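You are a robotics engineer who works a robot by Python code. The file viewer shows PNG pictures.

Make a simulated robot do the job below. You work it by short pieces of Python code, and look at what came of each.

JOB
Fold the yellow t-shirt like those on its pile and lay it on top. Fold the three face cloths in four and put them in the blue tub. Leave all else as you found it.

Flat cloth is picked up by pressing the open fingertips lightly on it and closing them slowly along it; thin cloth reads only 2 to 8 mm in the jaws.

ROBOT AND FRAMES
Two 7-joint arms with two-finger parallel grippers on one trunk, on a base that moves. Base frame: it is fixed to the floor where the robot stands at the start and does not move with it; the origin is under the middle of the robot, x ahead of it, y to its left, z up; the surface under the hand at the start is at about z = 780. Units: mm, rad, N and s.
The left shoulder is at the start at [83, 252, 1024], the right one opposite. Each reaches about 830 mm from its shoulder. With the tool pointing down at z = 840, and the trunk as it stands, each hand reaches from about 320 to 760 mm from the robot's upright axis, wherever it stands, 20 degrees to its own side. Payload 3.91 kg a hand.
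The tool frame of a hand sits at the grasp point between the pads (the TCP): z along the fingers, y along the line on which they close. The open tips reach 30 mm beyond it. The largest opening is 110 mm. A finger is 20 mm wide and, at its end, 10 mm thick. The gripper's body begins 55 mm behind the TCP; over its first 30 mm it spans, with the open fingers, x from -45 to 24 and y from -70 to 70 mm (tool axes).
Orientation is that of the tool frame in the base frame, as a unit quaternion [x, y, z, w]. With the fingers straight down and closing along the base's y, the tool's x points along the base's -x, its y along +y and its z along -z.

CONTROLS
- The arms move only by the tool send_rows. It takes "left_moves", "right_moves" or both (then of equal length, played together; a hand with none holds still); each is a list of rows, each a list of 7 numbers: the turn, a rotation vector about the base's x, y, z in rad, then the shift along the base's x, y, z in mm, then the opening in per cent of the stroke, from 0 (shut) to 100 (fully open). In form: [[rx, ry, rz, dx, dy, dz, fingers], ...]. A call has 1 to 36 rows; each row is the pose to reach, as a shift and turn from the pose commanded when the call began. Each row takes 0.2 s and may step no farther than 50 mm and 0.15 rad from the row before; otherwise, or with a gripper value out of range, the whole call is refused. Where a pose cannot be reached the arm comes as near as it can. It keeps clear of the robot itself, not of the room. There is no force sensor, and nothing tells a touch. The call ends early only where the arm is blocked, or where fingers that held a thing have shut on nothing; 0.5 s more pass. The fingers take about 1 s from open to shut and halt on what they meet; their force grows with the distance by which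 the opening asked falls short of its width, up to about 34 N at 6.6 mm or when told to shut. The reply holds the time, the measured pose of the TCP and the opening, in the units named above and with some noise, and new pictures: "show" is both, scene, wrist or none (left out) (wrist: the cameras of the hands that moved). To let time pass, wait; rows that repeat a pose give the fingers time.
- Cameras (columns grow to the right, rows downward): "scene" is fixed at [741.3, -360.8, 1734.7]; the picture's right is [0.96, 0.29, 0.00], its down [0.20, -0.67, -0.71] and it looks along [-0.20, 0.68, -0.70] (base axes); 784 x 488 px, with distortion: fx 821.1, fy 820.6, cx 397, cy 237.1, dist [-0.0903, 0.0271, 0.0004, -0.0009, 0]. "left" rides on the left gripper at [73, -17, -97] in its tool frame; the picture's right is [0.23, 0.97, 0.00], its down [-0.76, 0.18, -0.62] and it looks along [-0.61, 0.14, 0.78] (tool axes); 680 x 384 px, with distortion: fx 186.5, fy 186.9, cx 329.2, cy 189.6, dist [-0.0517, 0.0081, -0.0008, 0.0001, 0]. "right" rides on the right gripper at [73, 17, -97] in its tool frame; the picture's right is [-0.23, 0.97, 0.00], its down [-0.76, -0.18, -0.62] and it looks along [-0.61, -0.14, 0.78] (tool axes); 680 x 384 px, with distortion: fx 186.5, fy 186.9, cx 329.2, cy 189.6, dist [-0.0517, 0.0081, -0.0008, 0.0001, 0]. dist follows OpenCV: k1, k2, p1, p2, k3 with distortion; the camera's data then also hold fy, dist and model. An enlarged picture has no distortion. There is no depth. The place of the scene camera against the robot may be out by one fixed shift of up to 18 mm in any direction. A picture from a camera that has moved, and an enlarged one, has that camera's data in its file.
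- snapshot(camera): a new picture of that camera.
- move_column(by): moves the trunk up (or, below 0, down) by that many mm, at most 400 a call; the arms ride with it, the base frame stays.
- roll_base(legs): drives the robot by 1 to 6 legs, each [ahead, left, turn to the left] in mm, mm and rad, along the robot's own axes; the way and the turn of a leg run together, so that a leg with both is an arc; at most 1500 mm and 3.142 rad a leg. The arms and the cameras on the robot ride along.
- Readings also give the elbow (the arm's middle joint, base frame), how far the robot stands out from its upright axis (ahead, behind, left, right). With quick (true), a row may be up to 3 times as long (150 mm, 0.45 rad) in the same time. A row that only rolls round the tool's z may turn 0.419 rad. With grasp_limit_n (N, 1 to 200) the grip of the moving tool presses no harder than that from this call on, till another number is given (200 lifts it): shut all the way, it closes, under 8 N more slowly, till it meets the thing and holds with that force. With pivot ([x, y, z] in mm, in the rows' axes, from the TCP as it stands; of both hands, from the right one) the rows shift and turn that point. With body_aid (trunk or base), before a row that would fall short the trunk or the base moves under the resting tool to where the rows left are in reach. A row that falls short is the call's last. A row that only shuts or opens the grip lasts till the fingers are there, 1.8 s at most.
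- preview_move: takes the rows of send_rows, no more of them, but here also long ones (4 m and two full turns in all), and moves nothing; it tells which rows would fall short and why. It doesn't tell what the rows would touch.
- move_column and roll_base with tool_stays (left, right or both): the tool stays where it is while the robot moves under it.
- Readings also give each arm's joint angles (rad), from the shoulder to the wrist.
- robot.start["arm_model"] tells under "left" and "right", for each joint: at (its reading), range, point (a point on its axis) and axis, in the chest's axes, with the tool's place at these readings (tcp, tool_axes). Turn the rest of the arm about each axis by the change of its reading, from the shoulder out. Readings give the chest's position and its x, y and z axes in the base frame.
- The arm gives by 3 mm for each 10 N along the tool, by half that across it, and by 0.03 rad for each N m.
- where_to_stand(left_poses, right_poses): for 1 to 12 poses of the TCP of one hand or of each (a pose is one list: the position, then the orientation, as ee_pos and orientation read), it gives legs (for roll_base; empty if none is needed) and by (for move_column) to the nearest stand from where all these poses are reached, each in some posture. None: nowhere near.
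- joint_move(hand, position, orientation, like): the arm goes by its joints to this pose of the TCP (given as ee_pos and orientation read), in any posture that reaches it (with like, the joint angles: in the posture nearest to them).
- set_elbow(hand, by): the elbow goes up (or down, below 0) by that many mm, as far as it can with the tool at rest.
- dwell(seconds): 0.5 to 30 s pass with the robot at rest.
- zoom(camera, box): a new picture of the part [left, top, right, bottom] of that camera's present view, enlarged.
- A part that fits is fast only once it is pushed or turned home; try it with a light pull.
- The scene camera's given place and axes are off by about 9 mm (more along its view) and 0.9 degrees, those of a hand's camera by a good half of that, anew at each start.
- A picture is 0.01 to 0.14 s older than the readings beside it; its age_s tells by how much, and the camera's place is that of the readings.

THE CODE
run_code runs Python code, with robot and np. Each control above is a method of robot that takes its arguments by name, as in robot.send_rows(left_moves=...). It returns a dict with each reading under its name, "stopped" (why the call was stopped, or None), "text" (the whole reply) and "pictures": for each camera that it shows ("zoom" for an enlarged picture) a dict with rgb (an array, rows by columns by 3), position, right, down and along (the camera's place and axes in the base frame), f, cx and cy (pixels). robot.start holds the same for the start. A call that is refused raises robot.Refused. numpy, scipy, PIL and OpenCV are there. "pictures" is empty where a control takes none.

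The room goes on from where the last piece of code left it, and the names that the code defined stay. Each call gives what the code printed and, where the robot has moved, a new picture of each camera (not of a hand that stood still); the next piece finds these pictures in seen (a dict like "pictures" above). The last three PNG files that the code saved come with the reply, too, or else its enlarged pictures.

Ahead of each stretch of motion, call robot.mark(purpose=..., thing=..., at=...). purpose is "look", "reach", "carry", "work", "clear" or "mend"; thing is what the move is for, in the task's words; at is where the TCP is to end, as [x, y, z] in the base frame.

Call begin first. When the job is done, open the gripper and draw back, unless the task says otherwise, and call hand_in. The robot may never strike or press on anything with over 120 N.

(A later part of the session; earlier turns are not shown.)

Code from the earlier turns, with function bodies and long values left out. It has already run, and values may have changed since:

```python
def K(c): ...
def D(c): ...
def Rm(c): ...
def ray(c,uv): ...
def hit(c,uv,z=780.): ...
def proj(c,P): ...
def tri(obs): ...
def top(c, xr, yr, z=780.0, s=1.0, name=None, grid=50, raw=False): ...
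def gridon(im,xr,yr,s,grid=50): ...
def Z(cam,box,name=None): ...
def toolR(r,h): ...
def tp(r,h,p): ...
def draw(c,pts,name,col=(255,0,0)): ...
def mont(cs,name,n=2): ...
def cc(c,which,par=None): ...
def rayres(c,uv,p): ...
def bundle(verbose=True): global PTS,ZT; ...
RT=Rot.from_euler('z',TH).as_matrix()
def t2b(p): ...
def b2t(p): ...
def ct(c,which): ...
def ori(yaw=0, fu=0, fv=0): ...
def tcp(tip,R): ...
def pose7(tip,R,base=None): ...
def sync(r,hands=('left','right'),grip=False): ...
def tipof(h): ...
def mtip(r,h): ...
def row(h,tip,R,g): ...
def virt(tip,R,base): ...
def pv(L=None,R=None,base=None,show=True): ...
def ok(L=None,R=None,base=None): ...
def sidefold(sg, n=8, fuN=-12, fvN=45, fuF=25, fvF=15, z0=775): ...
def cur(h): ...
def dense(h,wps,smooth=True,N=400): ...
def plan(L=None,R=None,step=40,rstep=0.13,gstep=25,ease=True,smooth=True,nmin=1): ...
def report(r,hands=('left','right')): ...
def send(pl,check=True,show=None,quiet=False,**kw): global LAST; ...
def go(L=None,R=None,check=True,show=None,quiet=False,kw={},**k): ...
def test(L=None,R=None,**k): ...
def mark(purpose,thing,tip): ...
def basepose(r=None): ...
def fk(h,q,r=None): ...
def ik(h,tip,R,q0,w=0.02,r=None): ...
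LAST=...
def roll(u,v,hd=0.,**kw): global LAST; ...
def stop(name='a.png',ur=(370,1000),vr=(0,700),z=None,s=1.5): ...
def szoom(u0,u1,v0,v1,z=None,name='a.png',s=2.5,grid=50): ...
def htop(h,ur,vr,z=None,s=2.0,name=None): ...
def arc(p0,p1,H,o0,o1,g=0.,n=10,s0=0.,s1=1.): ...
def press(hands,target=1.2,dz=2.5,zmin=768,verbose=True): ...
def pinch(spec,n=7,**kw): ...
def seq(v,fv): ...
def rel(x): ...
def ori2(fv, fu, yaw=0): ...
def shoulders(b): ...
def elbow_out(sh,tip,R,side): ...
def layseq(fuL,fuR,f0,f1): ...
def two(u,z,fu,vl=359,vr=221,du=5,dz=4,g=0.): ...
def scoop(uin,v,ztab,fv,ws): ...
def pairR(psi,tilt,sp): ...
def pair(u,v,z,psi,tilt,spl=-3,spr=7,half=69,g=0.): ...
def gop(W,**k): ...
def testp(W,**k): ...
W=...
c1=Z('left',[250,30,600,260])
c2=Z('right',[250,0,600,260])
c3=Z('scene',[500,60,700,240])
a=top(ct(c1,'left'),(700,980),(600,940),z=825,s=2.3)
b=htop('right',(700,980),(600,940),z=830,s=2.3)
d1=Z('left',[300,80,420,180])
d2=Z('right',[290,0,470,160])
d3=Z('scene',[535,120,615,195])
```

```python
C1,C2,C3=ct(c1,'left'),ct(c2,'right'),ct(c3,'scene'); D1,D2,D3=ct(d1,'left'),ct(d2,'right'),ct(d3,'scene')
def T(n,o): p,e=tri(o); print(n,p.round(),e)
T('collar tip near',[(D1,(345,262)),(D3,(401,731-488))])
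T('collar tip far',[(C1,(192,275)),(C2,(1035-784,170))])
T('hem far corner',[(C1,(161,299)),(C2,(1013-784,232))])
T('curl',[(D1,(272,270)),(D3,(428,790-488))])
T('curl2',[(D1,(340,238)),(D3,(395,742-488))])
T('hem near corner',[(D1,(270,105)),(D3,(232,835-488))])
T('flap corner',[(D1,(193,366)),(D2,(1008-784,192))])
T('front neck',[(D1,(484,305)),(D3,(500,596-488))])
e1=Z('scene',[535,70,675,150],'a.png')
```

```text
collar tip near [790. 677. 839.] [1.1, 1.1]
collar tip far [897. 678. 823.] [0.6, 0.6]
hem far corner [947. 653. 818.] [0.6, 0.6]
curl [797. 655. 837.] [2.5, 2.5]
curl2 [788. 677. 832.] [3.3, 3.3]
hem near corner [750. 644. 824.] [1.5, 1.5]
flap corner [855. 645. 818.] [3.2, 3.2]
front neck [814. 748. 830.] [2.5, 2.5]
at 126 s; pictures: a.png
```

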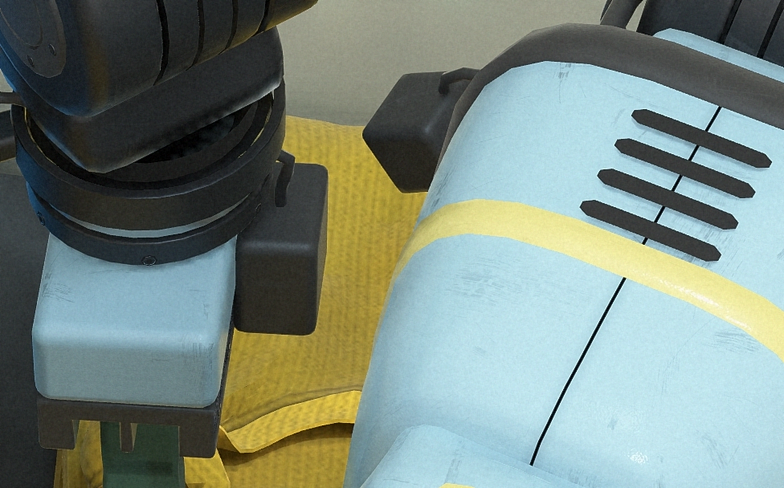

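```python
B4=(235,450,0.60); sl,sr=shoulders(B4)
W=[pair(840,700,860,90,0,-12,-10,71),pair(840,700,817,90,-3,-12,-10,71),pair(840,720,817,90,-3,-12,-10,71),pair(840,675,832,90,10,-12,-10,71),pair(840,610,845,90,0,-12,-10,71)]
for l_,r_ in W: print(elbow_out(sl,l_[0],l_[1],1),elbow_out(sr,r_[0],r_[1],-1))
print(ok(L=[w[0] for w in W],R=[w[1] for w in W],base=B4))
```

```text
(array([ 458.,  856., 1051.]), 564) (array([ 750.,  423., 1055.]), 599)
(array([ 455.,  864., 1028.]), 562) (array([ 746.,  435., 1032.]), 604)
(array([ 449.,  874., 1028.]), 563) (array([ 732.,  462., 1032.]), 619)
(array([ 474.,  821., 1034.]), 566) (array([ 774.,  350., 1038.]), 555)
(array([ 481.,  801., 1043.]), 571) (array([ 777.,  322., 1047.]), 539)
ok
at 126 s; pictures: scene
```

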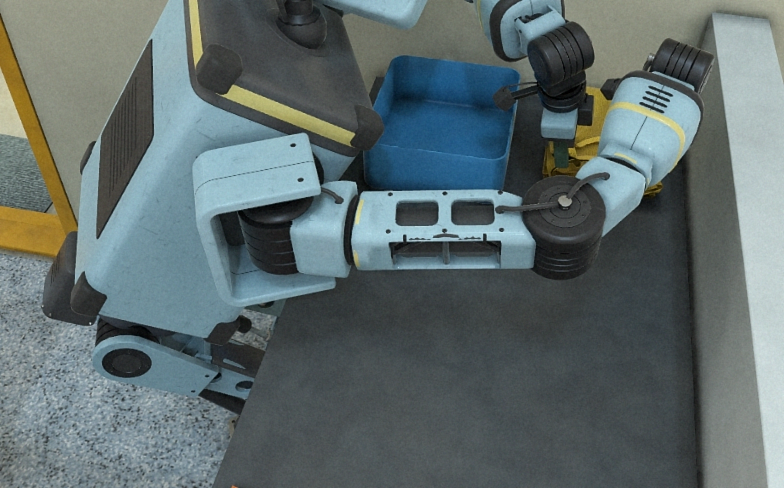

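```python
mark('mend','folded yellow t-shirt, even the collar half with the hem',[840,700,820])
r=roll(232,441,0.61)
r=gop([pair(836,700,868,90,3,-11,-9,71,g=46),pair(840,701,842,90,-2,-12,-10,71,g=46)],step=20)
print(r['stands out'])
a=htop('left',(700,980),(600,940),z=825,s=2.3); b=htop('right',(700,980),(600,940),z=830,s=2.3); mont([a,b],'a.png')
```

```text
base [232.59  442.412   0.603] None [700.0, 320.0, 310.0, 430.0]
left tip [709.6 690.2 894.8] err [0. 0. 0.] rot [0. 0. 0.] grip 36.1 elbow [ 448.  829. 1114.] q [ 2.46 -0.08 -1.68  1.33  1.62 -1.62  0.9 ]
right tip [846.2 714.4 901. ] err [ 0. -0.  0.] rot [0. 0. 0.] grip 36.1 elbow [ 762.  372. 1048.] q [ 2.23  0.41 -1.38  1.18 -1.54  1.55 -1.9 ]
left tip [768.6 701.1 841.7] err [-0.4  0.1 -0.3] rot [-0.2 -0.5 -0.1] grip 46.1 elbow [ 448.  853. 1053.] q [ 2.26 -0.02 -1.61  1.17  1.58 -1.37  0.59]
right tip [910.9 705.4 849.9] err [-0.1 -0.6  1.9] rot [ 0.1  0.5 -0.3] grip 46.0 elbow [ 734.  439. 1046.] q [ 2.23  0.2  -1.55  0.78 -1.72  1.61 -1.96]
[750.0, 320.0, 310.0, 350.0]
at 129 s; pictures: scene, right, left, a.png
```

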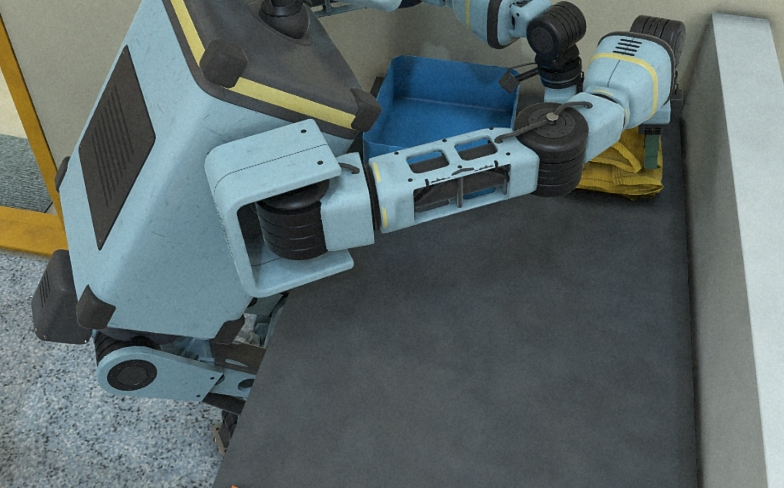

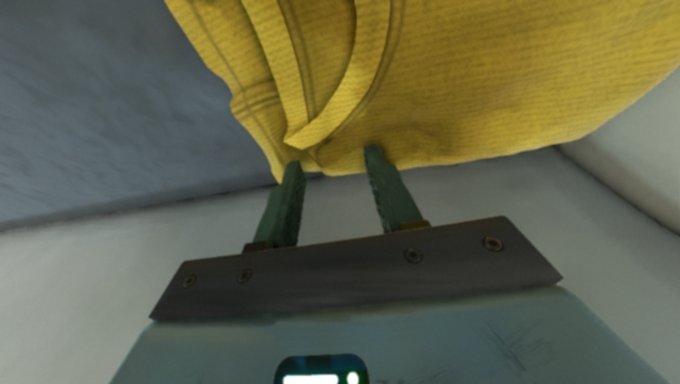

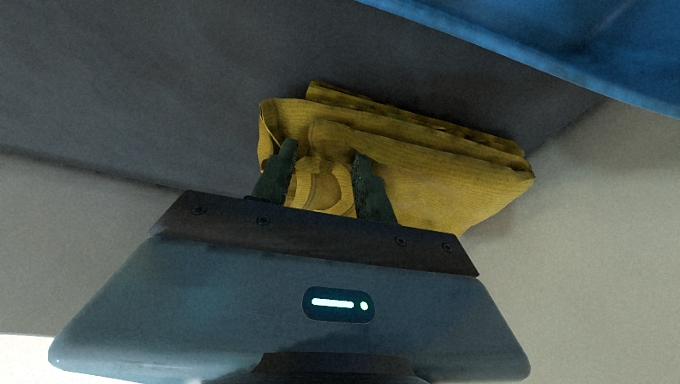

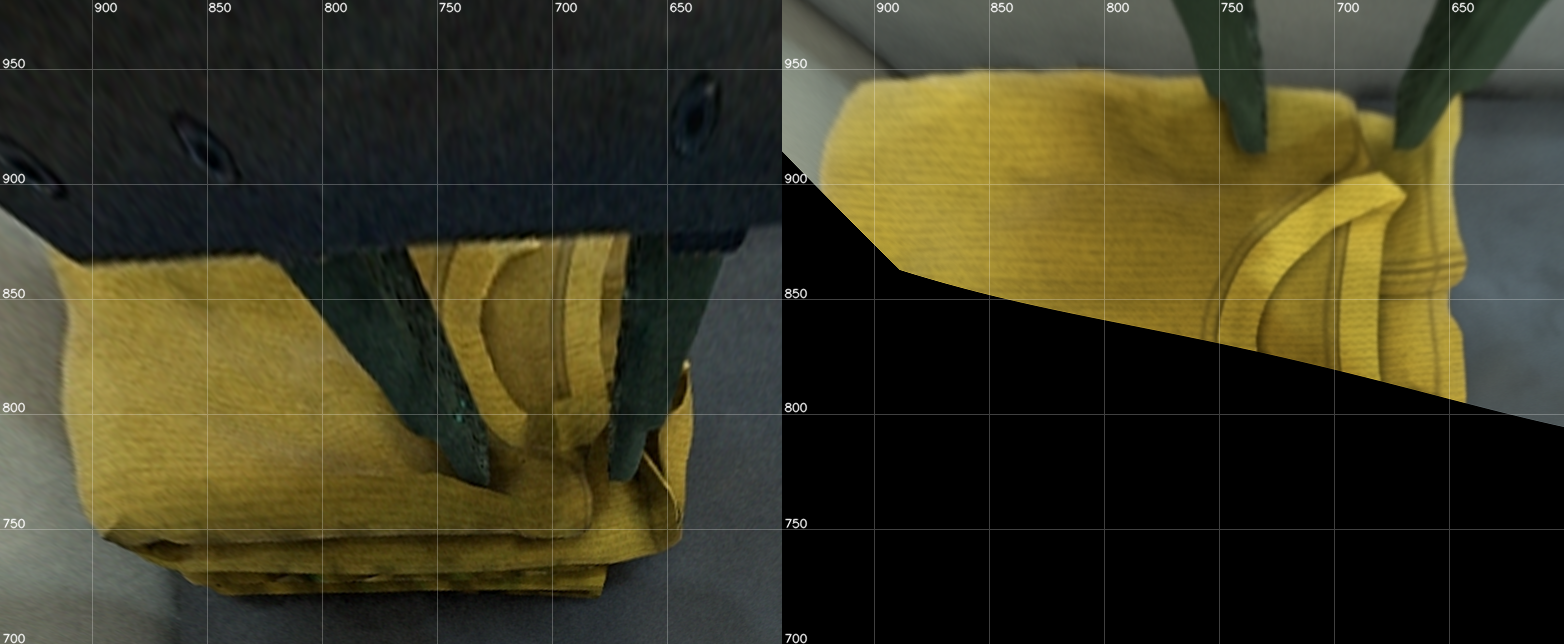

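```python
e1=Z('scene',[500,0,700,130]); e2=Z('right',[250,100,450,220]); e3=Z('left',[230,80,430,200]); e4=Z('scene',[580,110,690,205]); mont([e1,e2,e3,e4],'a.png')
Rl,Rr=RT.T@toolR(LAST,'left'),RT.T@toolR(LAST,'right'); pl_,pr_=b2t(LAST['left_ee_pos']),b2t(LAST['right_ee_pos'])
print('right camera in left tool frame',(Rl.T@(pr_+Rr@np.array([73,17,-97.])-pl_)).round(), 'wrist distance',np.linalg.norm((pl_-190*Rl[:,2])-(pr_-190*Rr[:,2])))
```

```text
right camera in left tool frame [-75.  21. -78.] wrist distance 154.3764426052363
at 130 s; pictures: a.png
```

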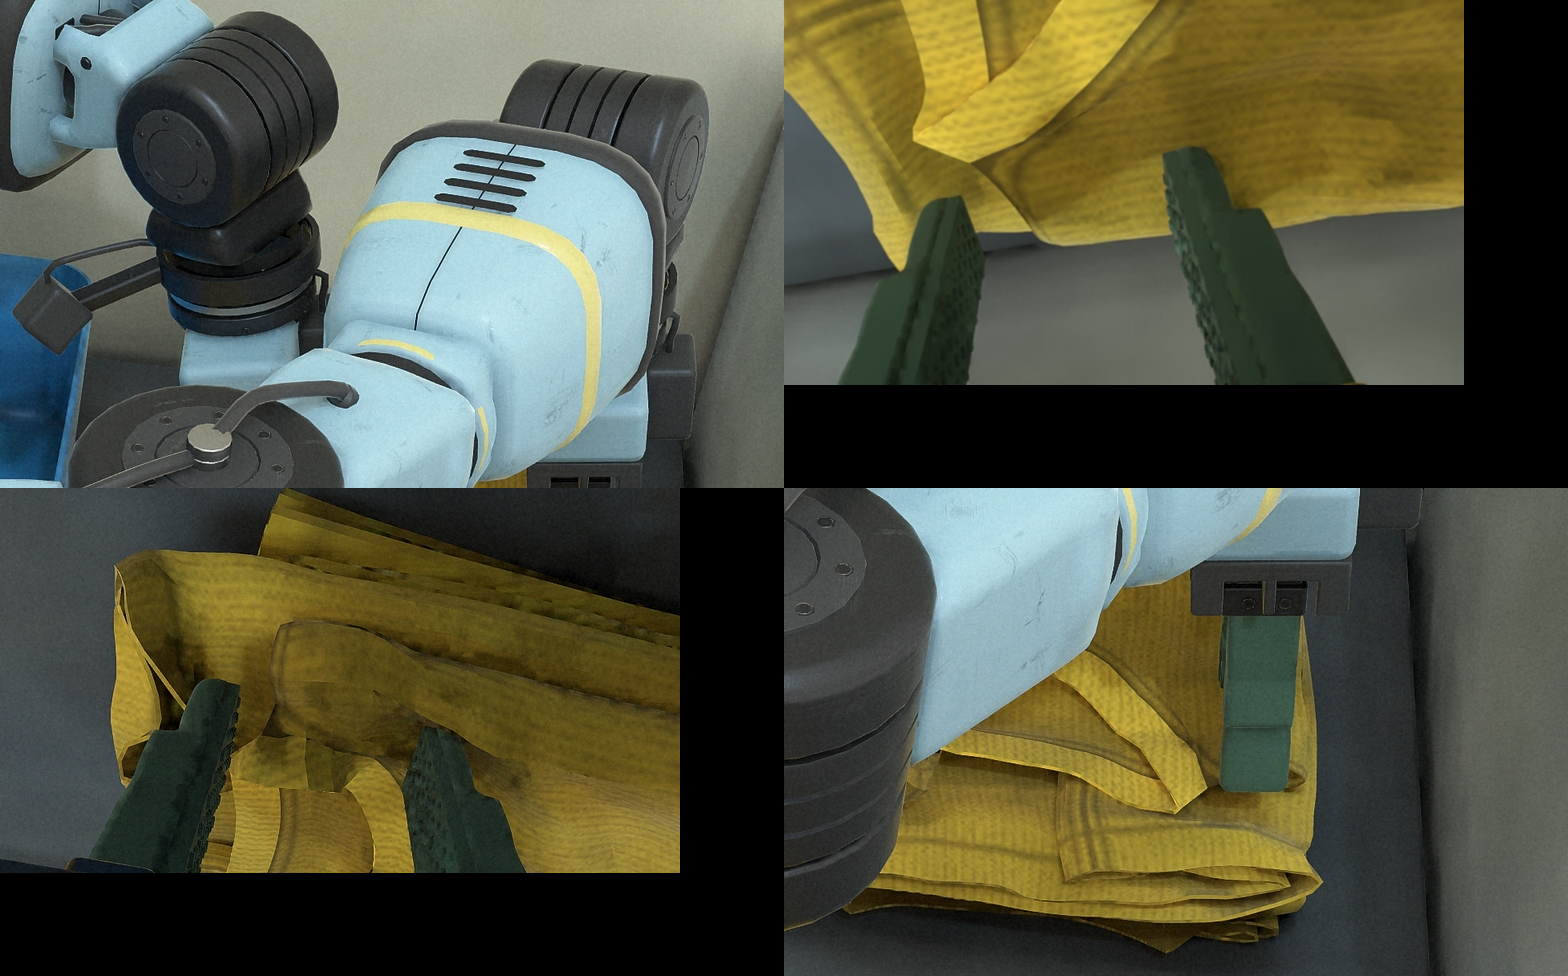

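```python
r=gop([pair(840,698,834,90,-2,-14,-6,72,g=46)],step=20)
zc=press(('left','right'),target=0.9,zmin=812,dz=3); print(zc); report(LAST)
e2=Z('right',[250,100,450,220]); e3=Z('left',[230,80,430,200]); e4=Z('scene',[580,110,690,205]); mont([e2,e3,e4],'a.png')
```

```text
left tip [767.7 698.5 834.6] err [-0.3  0.5  0.6] rot [ 0.2 -0.1 -0.1] grip 46.1 elbow [ 445.  857. 1053.] q [ 2.27 -0.   -1.64  1.22  1.57 -1.32  0.63]
right tip [911.3 703.7 839.6] err [-0.7  0.7 -0.4] rot [ 0.   0.4 -0. ] grip 46.0 elbow [ 730.  448. 1039.] q [ 2.22  0.17 -1.53  0.68 -1.68  1.62 -2.03]
{'left': (np.float64(834.0), np.float64(0.6)), 'right': (np.float64(840.0), np.float64(-0.4))}
{'left': (np.float64(831.0), np.float64(0.8)), 'right': (np.float64(837.0), np.float64(1.0))}
{'left': (np.float64(828.0), np.float64(0.4)), 'right': (np.float64(837.0), np.float64(0.9))}
{'left': (np.float64(825.0), np.float64(0.3)), 'right': (np.float64(834.0), np.float64(0.9))}
{'left': (np.float64(822.0), np.float64(0.3)), 'right': (np.float64(831.0), np.float64(0.8))}
{'left': (np.float64(819.0), np.float64(0.7)), 'right': (np.float64(828.0), np.float64(0.6))}
{'left': (np.float64(816.0), np.float64(0.7)), 'right': (np.float64(825.0), np.float64(0.3))}
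{'left': (np.float64(813.0), np.float64(1.0)), 'right': (np.float64(822.0), np.float64(0.7))}
{'left': (np.float64(813.0), np.float64(0.9)), 'right': (np.float64(819.0), np.float64(1.2))}
{'left': np.float64(813.91550627497), 'right': np.float64(820.1633467807196)}
left tip [767.  698.2 813.9] err [-1.   0.2  0.9] rot [ 0.1 -0.1 -0.2] grip 46.1 elbow [ 446.  858. 1042.] q [ 2.24 -0.   -1.65  1.23  1.54 -1.3   0.64]
right tip [911.4 703.3 820.2] err [-0.6  0.3  1.2] rot [ 0.   0.4 -0. ] grip 46.0 elbow [ 732.  446. 1029.] q [ 2.19  0.17 -1.54  0.7  -1.69  1.59 -2.02]
at 135 s; pictures: scene, right, left, a.png
```

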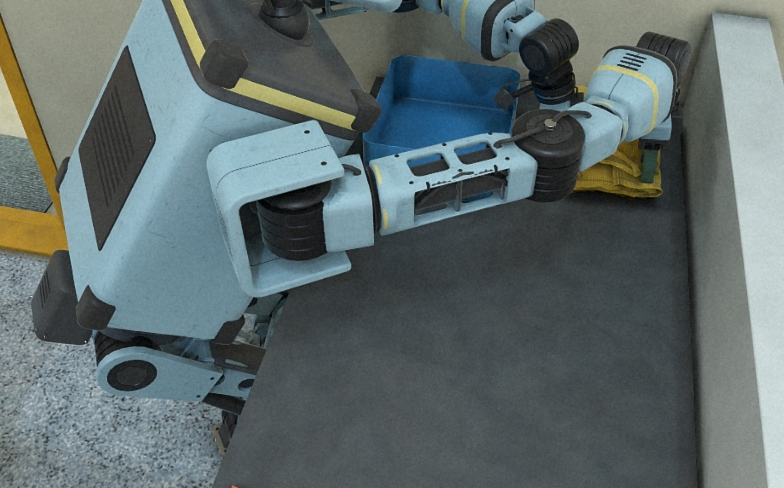

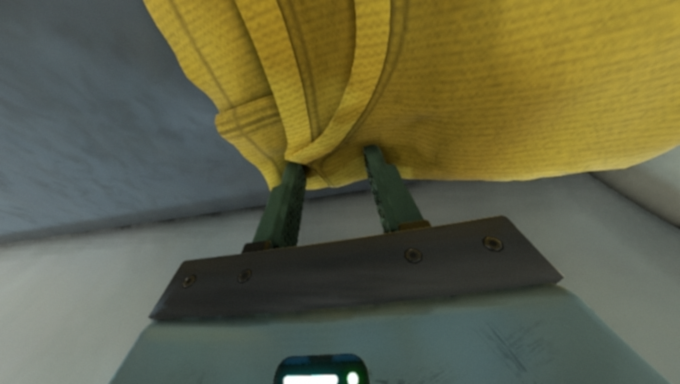

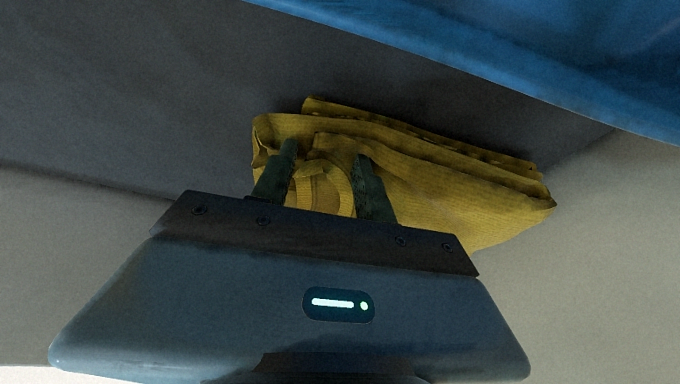

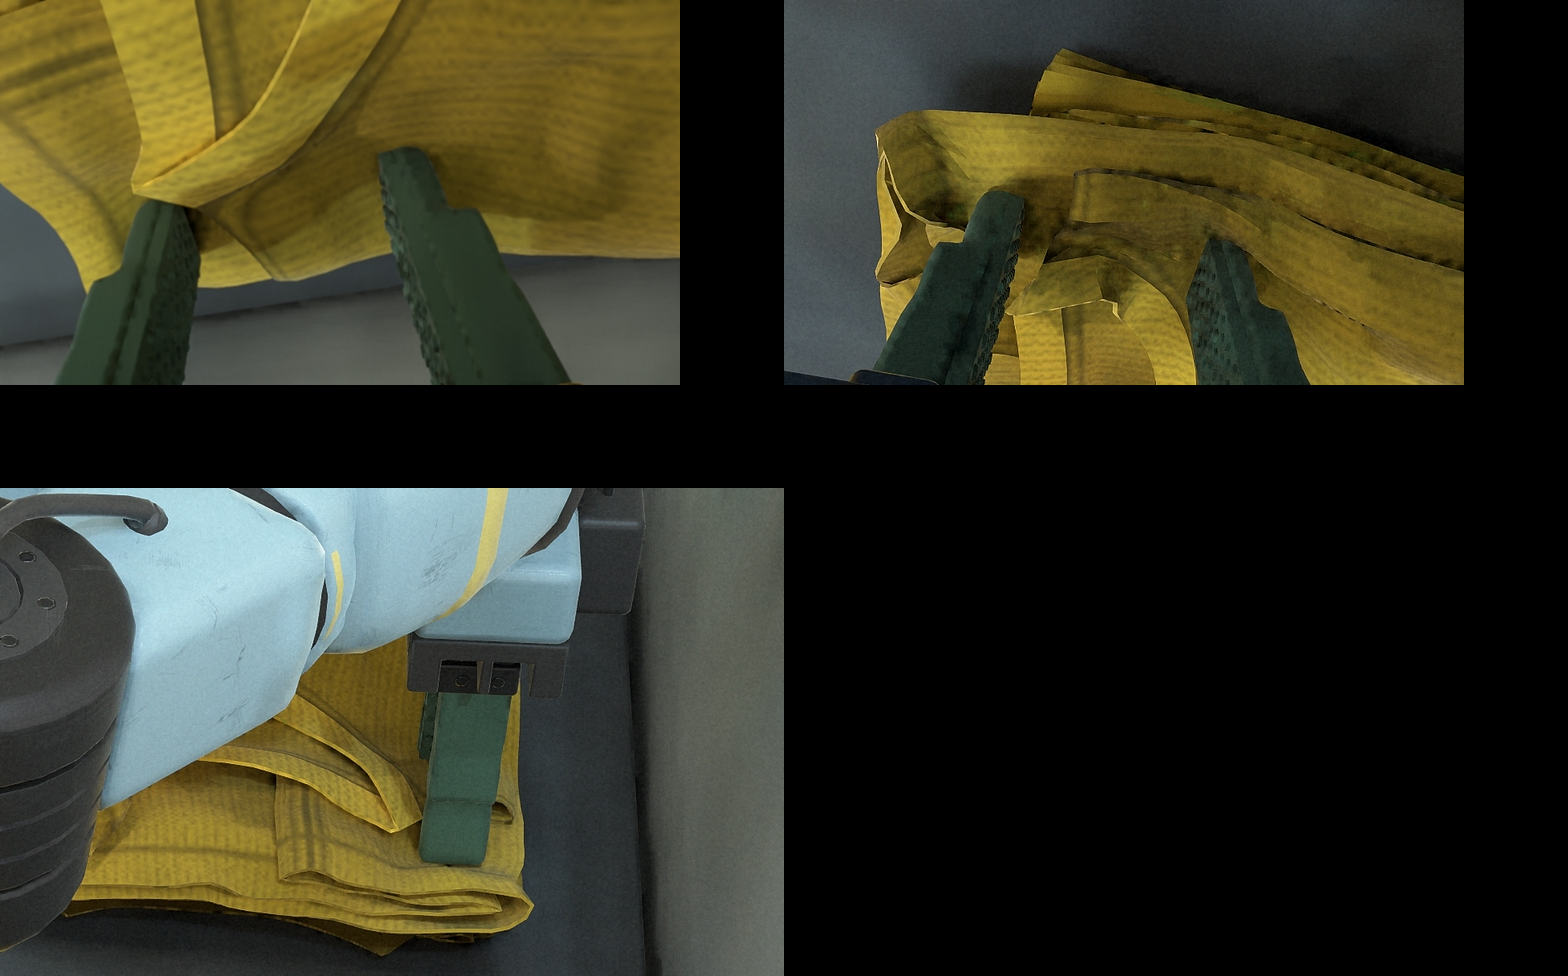

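```python
r=pinch({'left':(814.0,[0,8,1.5]),'right':(820.5,[0,8,1.5])},n=6)
e2=Z('right',[250,100,450,220]); e3=Z('left',[230,80,430,200]); e4=Z('scene',[580,110,690,205]); mont([e2,e3,e4],'a.png')
```

```text
left tip [767.3 706.  816.1] err [-0.7  0.   0.6] rot [ 0.2 -0.2 -0.3] grip 3.8 elbow [ 444.  862. 1042.] q [ 2.24  0.01 -1.65  1.22  1.54 -1.3   0.62]
right tip [911.2 710.9 822.7] err [-0.8 -0.1  0.7] rot [ 0.2  0.3 -0. ] grip 4.9 elbow [ 725.  457. 1031.] q [ 2.19  0.13 -1.54  0.63 -1.69  1.59 -2.04]
at 146 s; pictures: scene, right, left, a.png
```

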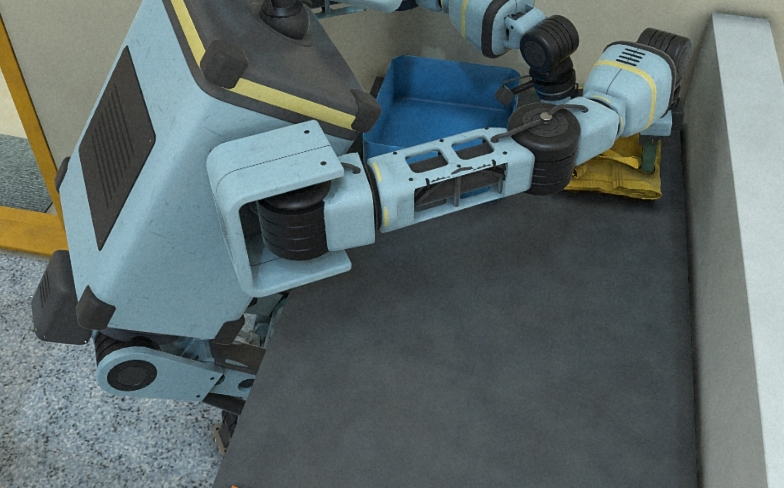

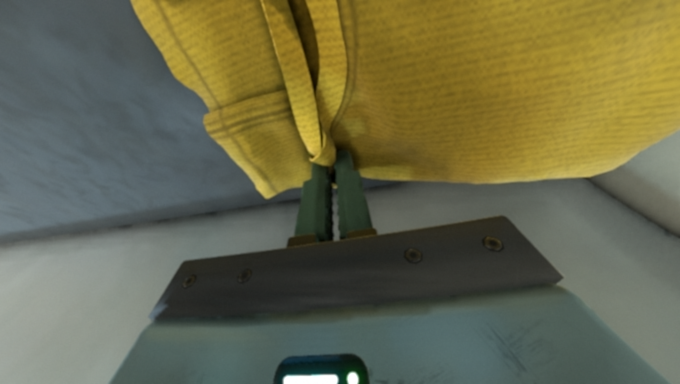

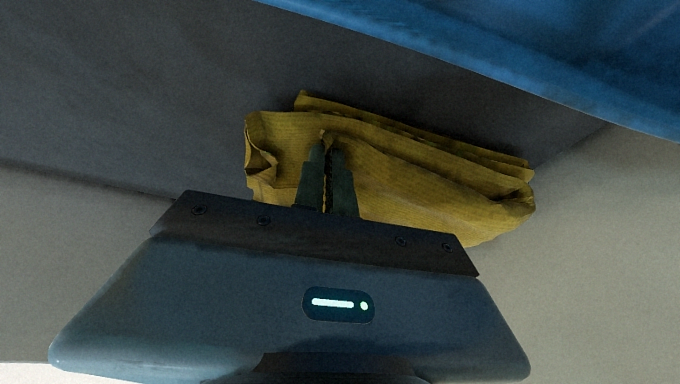

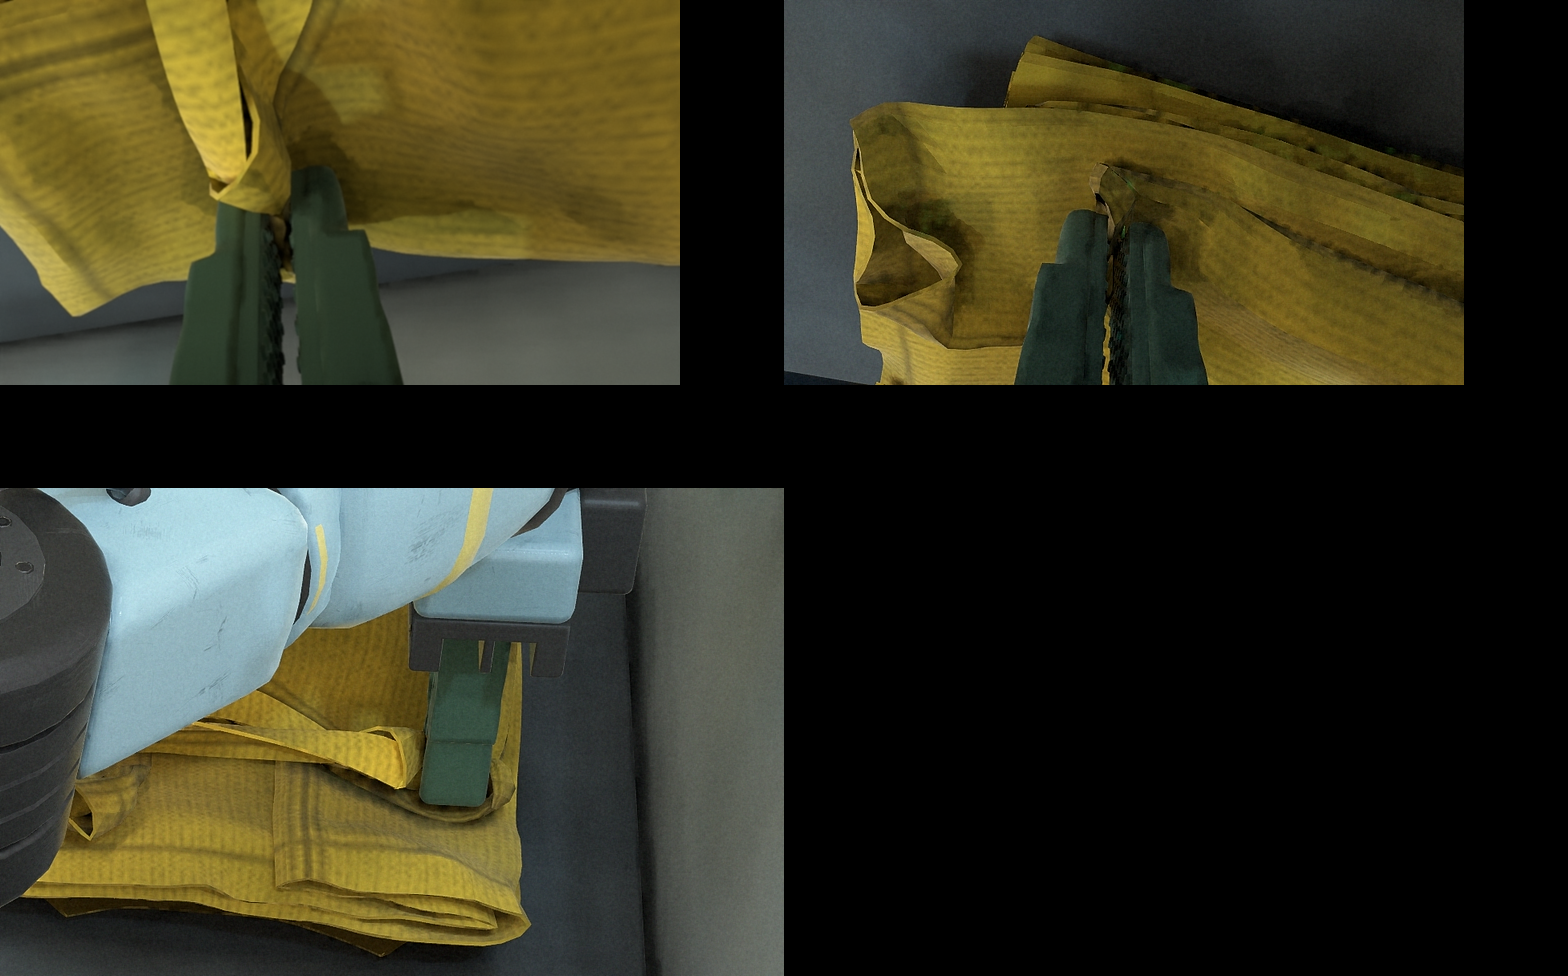

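```python
r=gop([pair(840,703,834,90,4,-14,-6,72),pair(840,686,838,90,14,-14,-6,72),pair(840,672,832,90,22,-13,-6,72)],step=10,rstep=0.07)
e2=Z('right',[200,0,480,220]); e3=Z('left',[200,60,560,240]); e4=Z('scene',[530,70,690,215]); mont([e2,e3,e4],'a.png')
```

```text
left tip [767.8 672.4 832.4] err [-0.2  0.4  0.4] rot [-0.1 -0.1  0. ] grip 3.6 elbow [ 477.  784. 1040.] q [ 2.23 -0.24 -1.62  1.13  1.22 -1.63  0.72]
right tip [911.4 676.9 838.4] err [-0.6 -0.1  0.4] rot [ 0.  -0.2 -0.1] grip 4.3 elbow [ 774.  311. 1008.] q [ 2.1   0.6  -1.39  1.3  -1.66  1.29 -1.83]
at 148 s; pictures: scene, right, left, a.png
```

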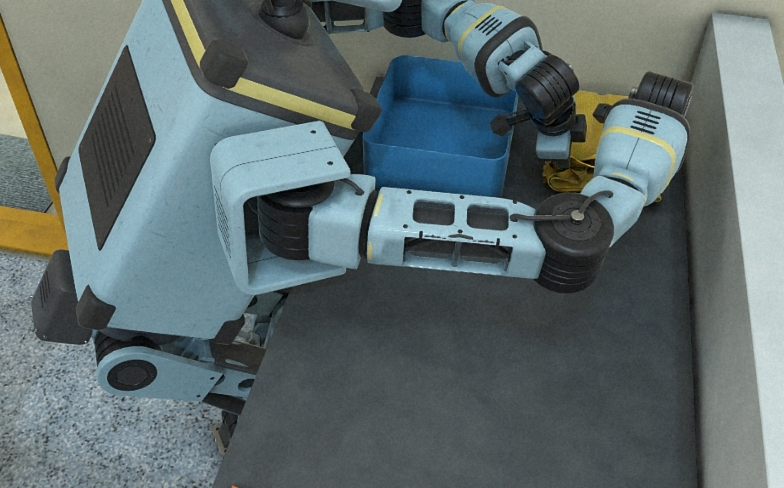

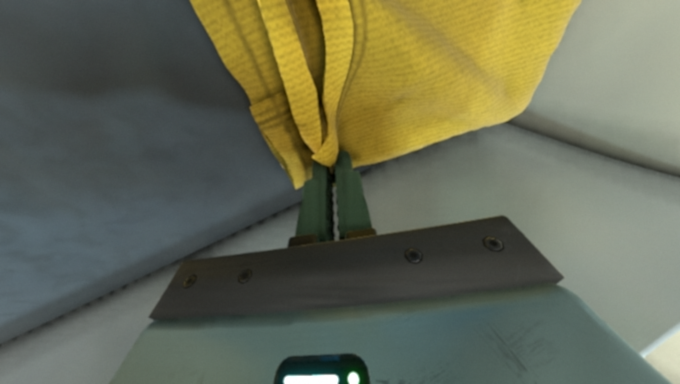

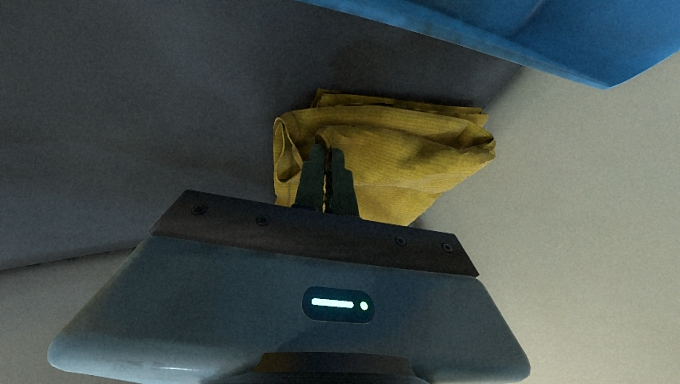

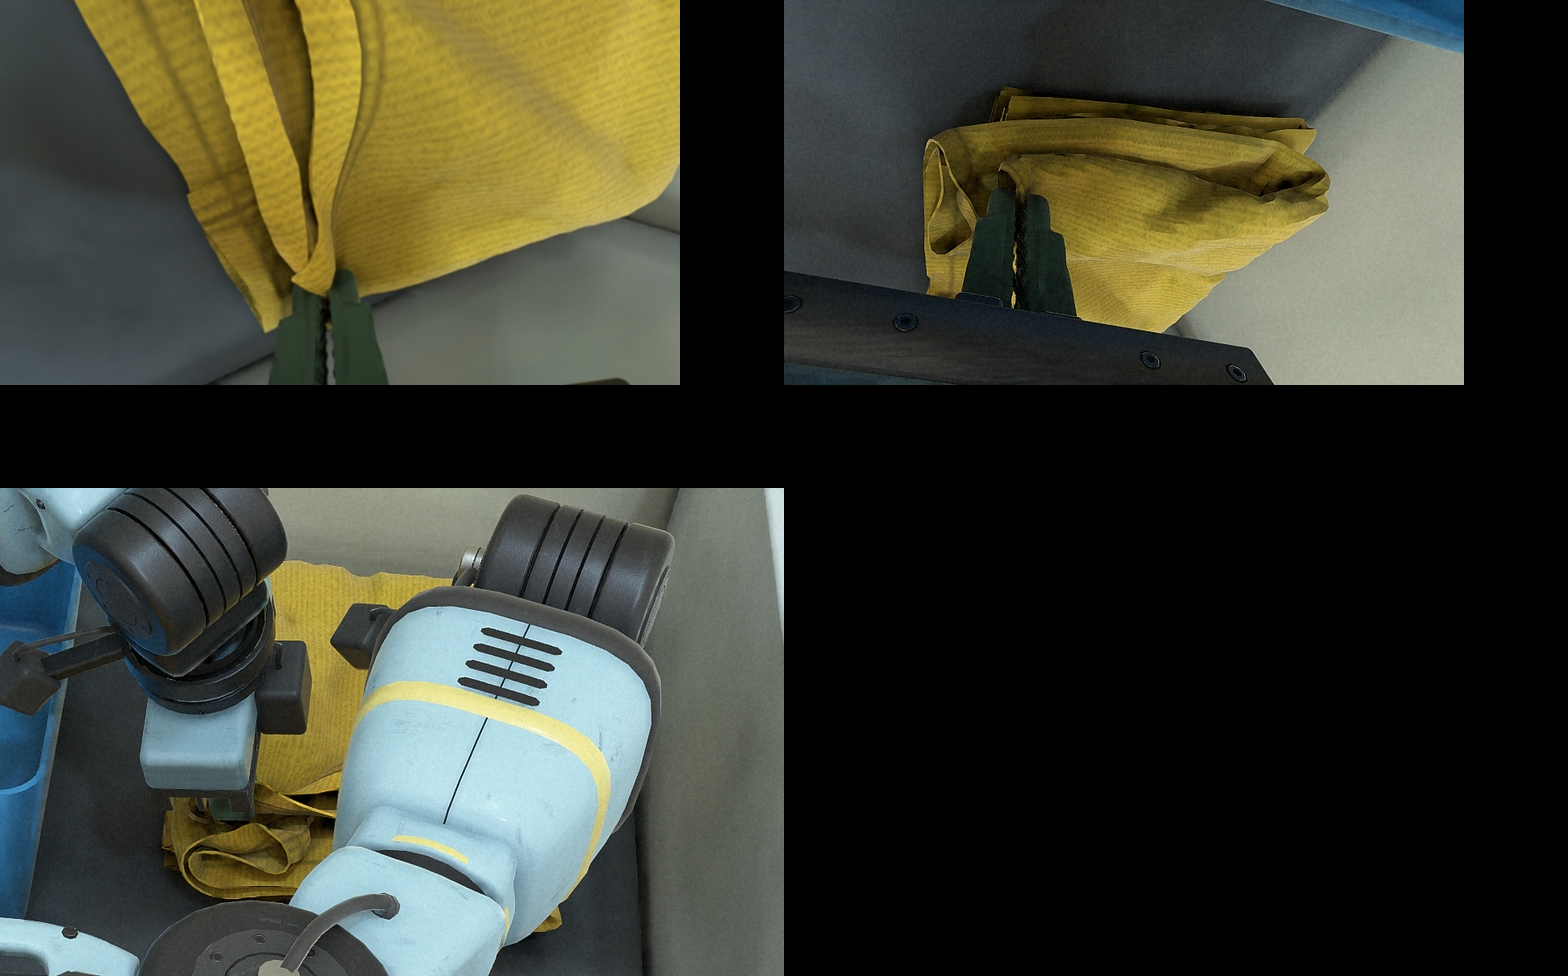

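```python
E2,E3,E4=ct(e2,'right'),ct(e3,'left'),ct(e4,'scene')
T('hem near corner',[(E3,(935-784,143)),(E4,(185,865-488))])
T('fold near corner',[(E3,(1328-784,185)),(E4,(262,560-488))])
print('hem far',hit(E2,(190,192),818).round(),hit(E2,(266,331),818).round(),'pile corner',hit(E3,(1003-784,88),778).round(),hit(E3,(1316-784,130),798).round())
a=htop('left',(700,980),(600,940),z=818,s=2.3); b=htop('right',(700,980),(600,940),z=824,s=2.3); mont([a,b],'a.png')
```

```text
hem near corner [751. 641. 808.] [1.2, 1.2]
fold near corner [768. 898. 828.] [8.6, 8.6]
hem far [859. 642. 818.] [934. 645. 818.] pile corner [740. 677. 778.] [742. 903. 798.]
at 148 s; pictures: a.png
```

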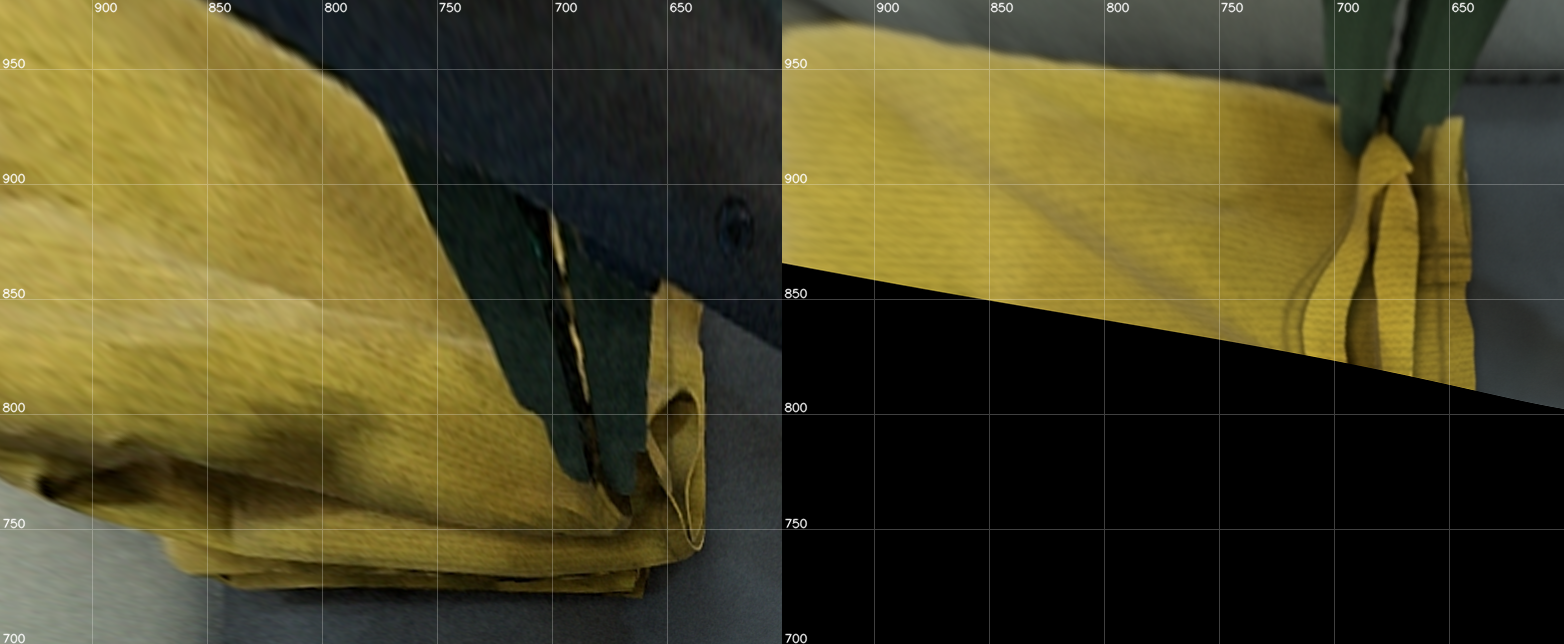

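```python
mark('clear','folded yellow t-shirt',[840,600,890])
W=[pair(840,673,833,90,21,-13,-6,72,g=22),pair(840,652,832,90,14,-13,-6,72,g=24),pair(840,628,831,90,7,-13,-6,72,g=26),pair(840,606,836,90,0,-13,-6,72,g=28),pair(832,596,895,90,-3,-13,-6,72,g=30)]
r=gop(W,step=14,gstep=10)
e2=Z('right',[250,0,600,220]); e3=Z('left',[280,60,560,240]); e4=Z('scene',[530,70,690,215]); mont([e2,e3,e4],'b.png')
a=top(ct(e3,'left'),(700,980),(600,940),z=826,s=2.3); b=htop('right',(700,980),(600,940),z=832,s=2.3); mont([a,b],'a.png')
```

```text
left tip [760.3 595.7 895.3] err [ 0.3 -0.3  0.3] rot [ 0.2 -0.2 -0.2] grip 29.6 elbow [ 473.  794. 1047.] q [ 2.22 -0.21 -1.35  1.16  1.41 -1.58  0.76]
right tip [903.6 600.7 901.4] err [-0.4 -0.3  0.4] rot [0.1 0.1 0. ] grip 28.3 elbow [ 769.  329. 1065.] q [ 2.3   0.54 -1.49  1.22 -1.64  1.76 -1.87]
at 151 s; pictures: scene, right, left, b.png, a.png
```

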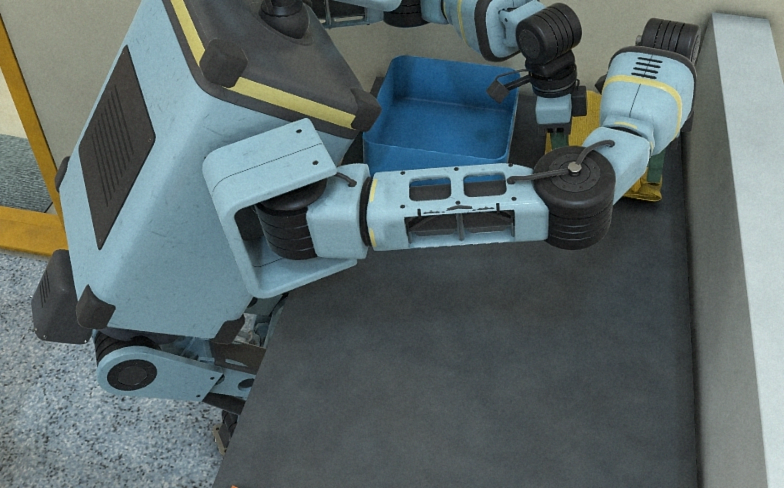

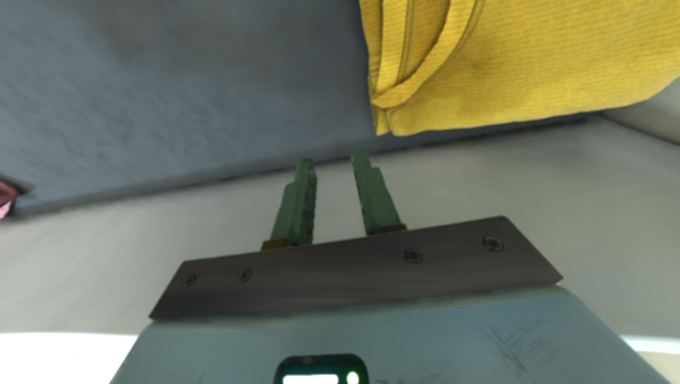

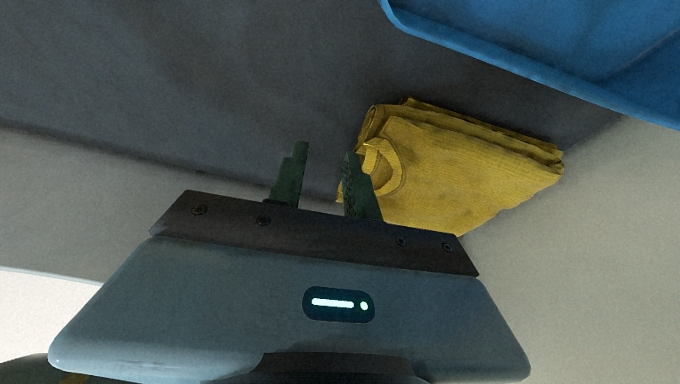

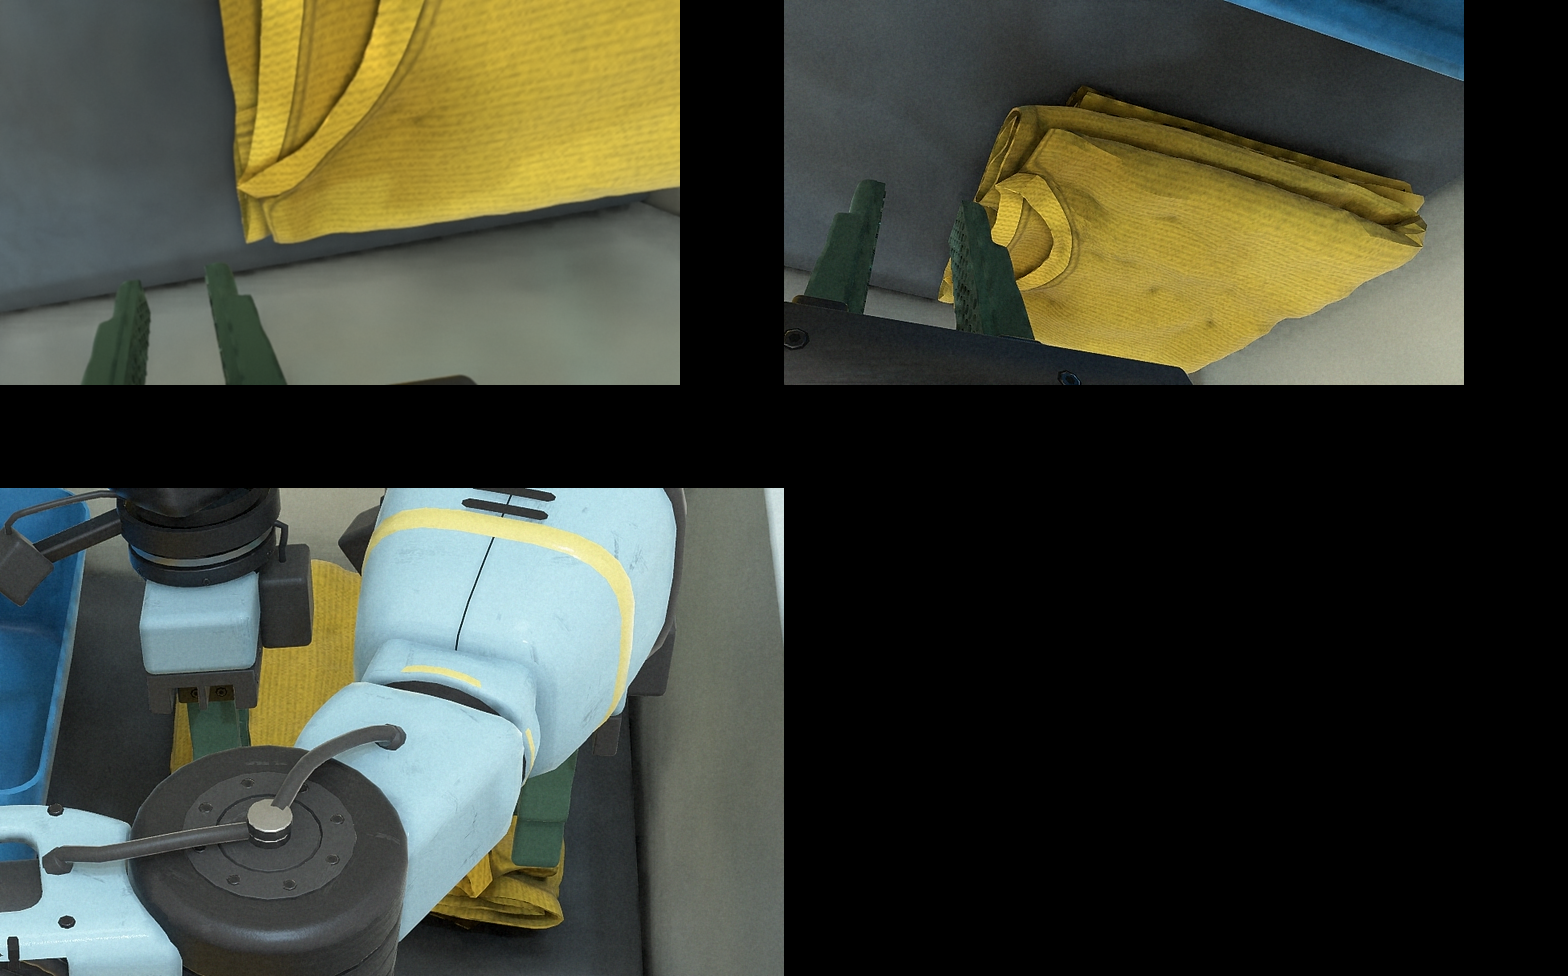

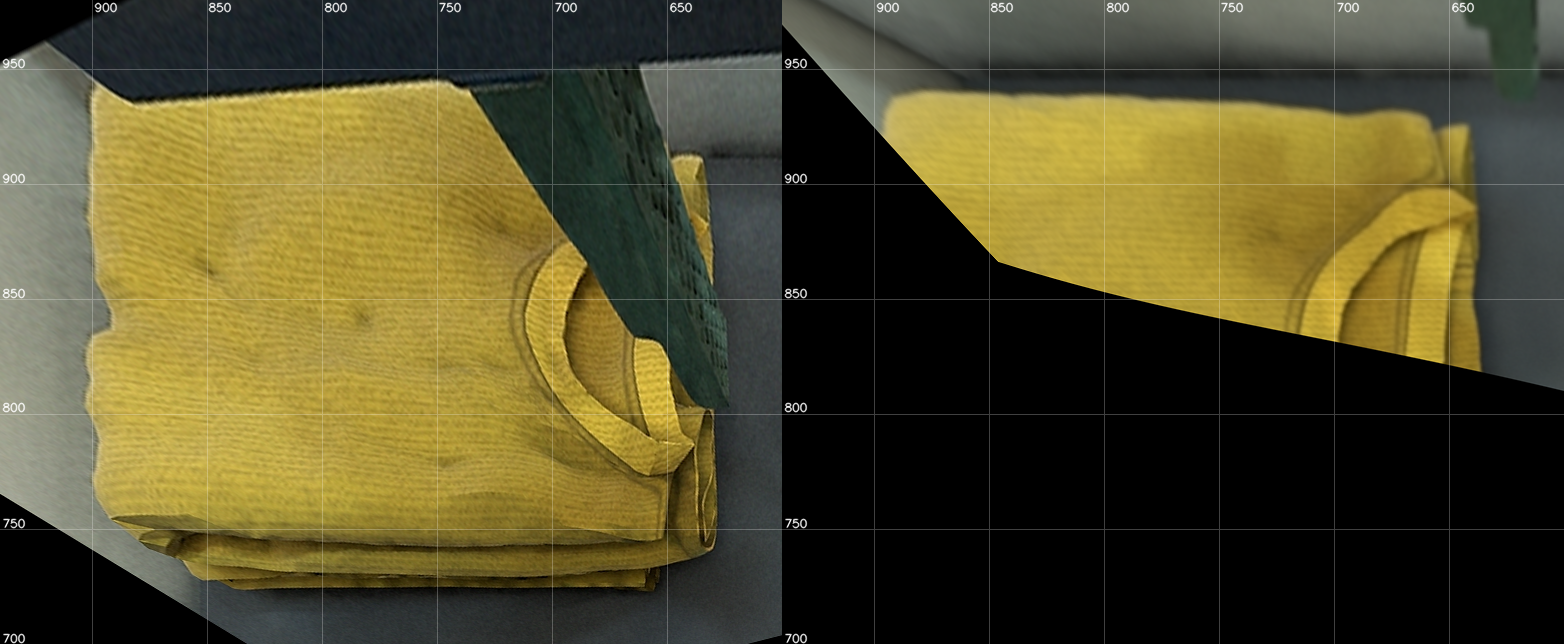

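```python
mark('reach','face cloths',[790,-100,900])
r=roll(130,150,0.)
s1=Z('scene',[510,70,700,225]); f1=Z('left',[0,0,400,230]); f2=Z('right',[100,0,560,260]); mont([s1,f1,f2],'b.png')
P6={h:robot.snapshot(camera=h)['pictures'][h] for h in('left','right')}
a=top(ct(P6['left'],'left'),(380,1000),(-460,100),z=790,s=1.3); b=top(ct(P6['right'],'right'),(380,1000),(-460,100),z=795,s=1.3); mont([a,b],'a.png')
```

```text
base [1.28511e+02 1.44892e+02 1.20000e-02] None [690.0, 320.0, 320.0, 470.0]
left tip [656.6 -23.7 895.7] err [0. 0. 0.] rot [0. 0. 0.] grip 29.6 elbow [ 530.  302. 1047.] q [ 2.22 -0.21 -1.35  1.17  1.41 -1.58  0.76]
right tip [778.9 -99.8 901.4] err [0. 0. 0.] rot [0. 0. 0.] grip 28.3 elbow [ 516. -250. 1065.] q [ 2.3   0.54 -1.49  1.22 -1.64  1.76 -1.87]
at 155 s; pictures: scene, right, left, b.png, a.png
```

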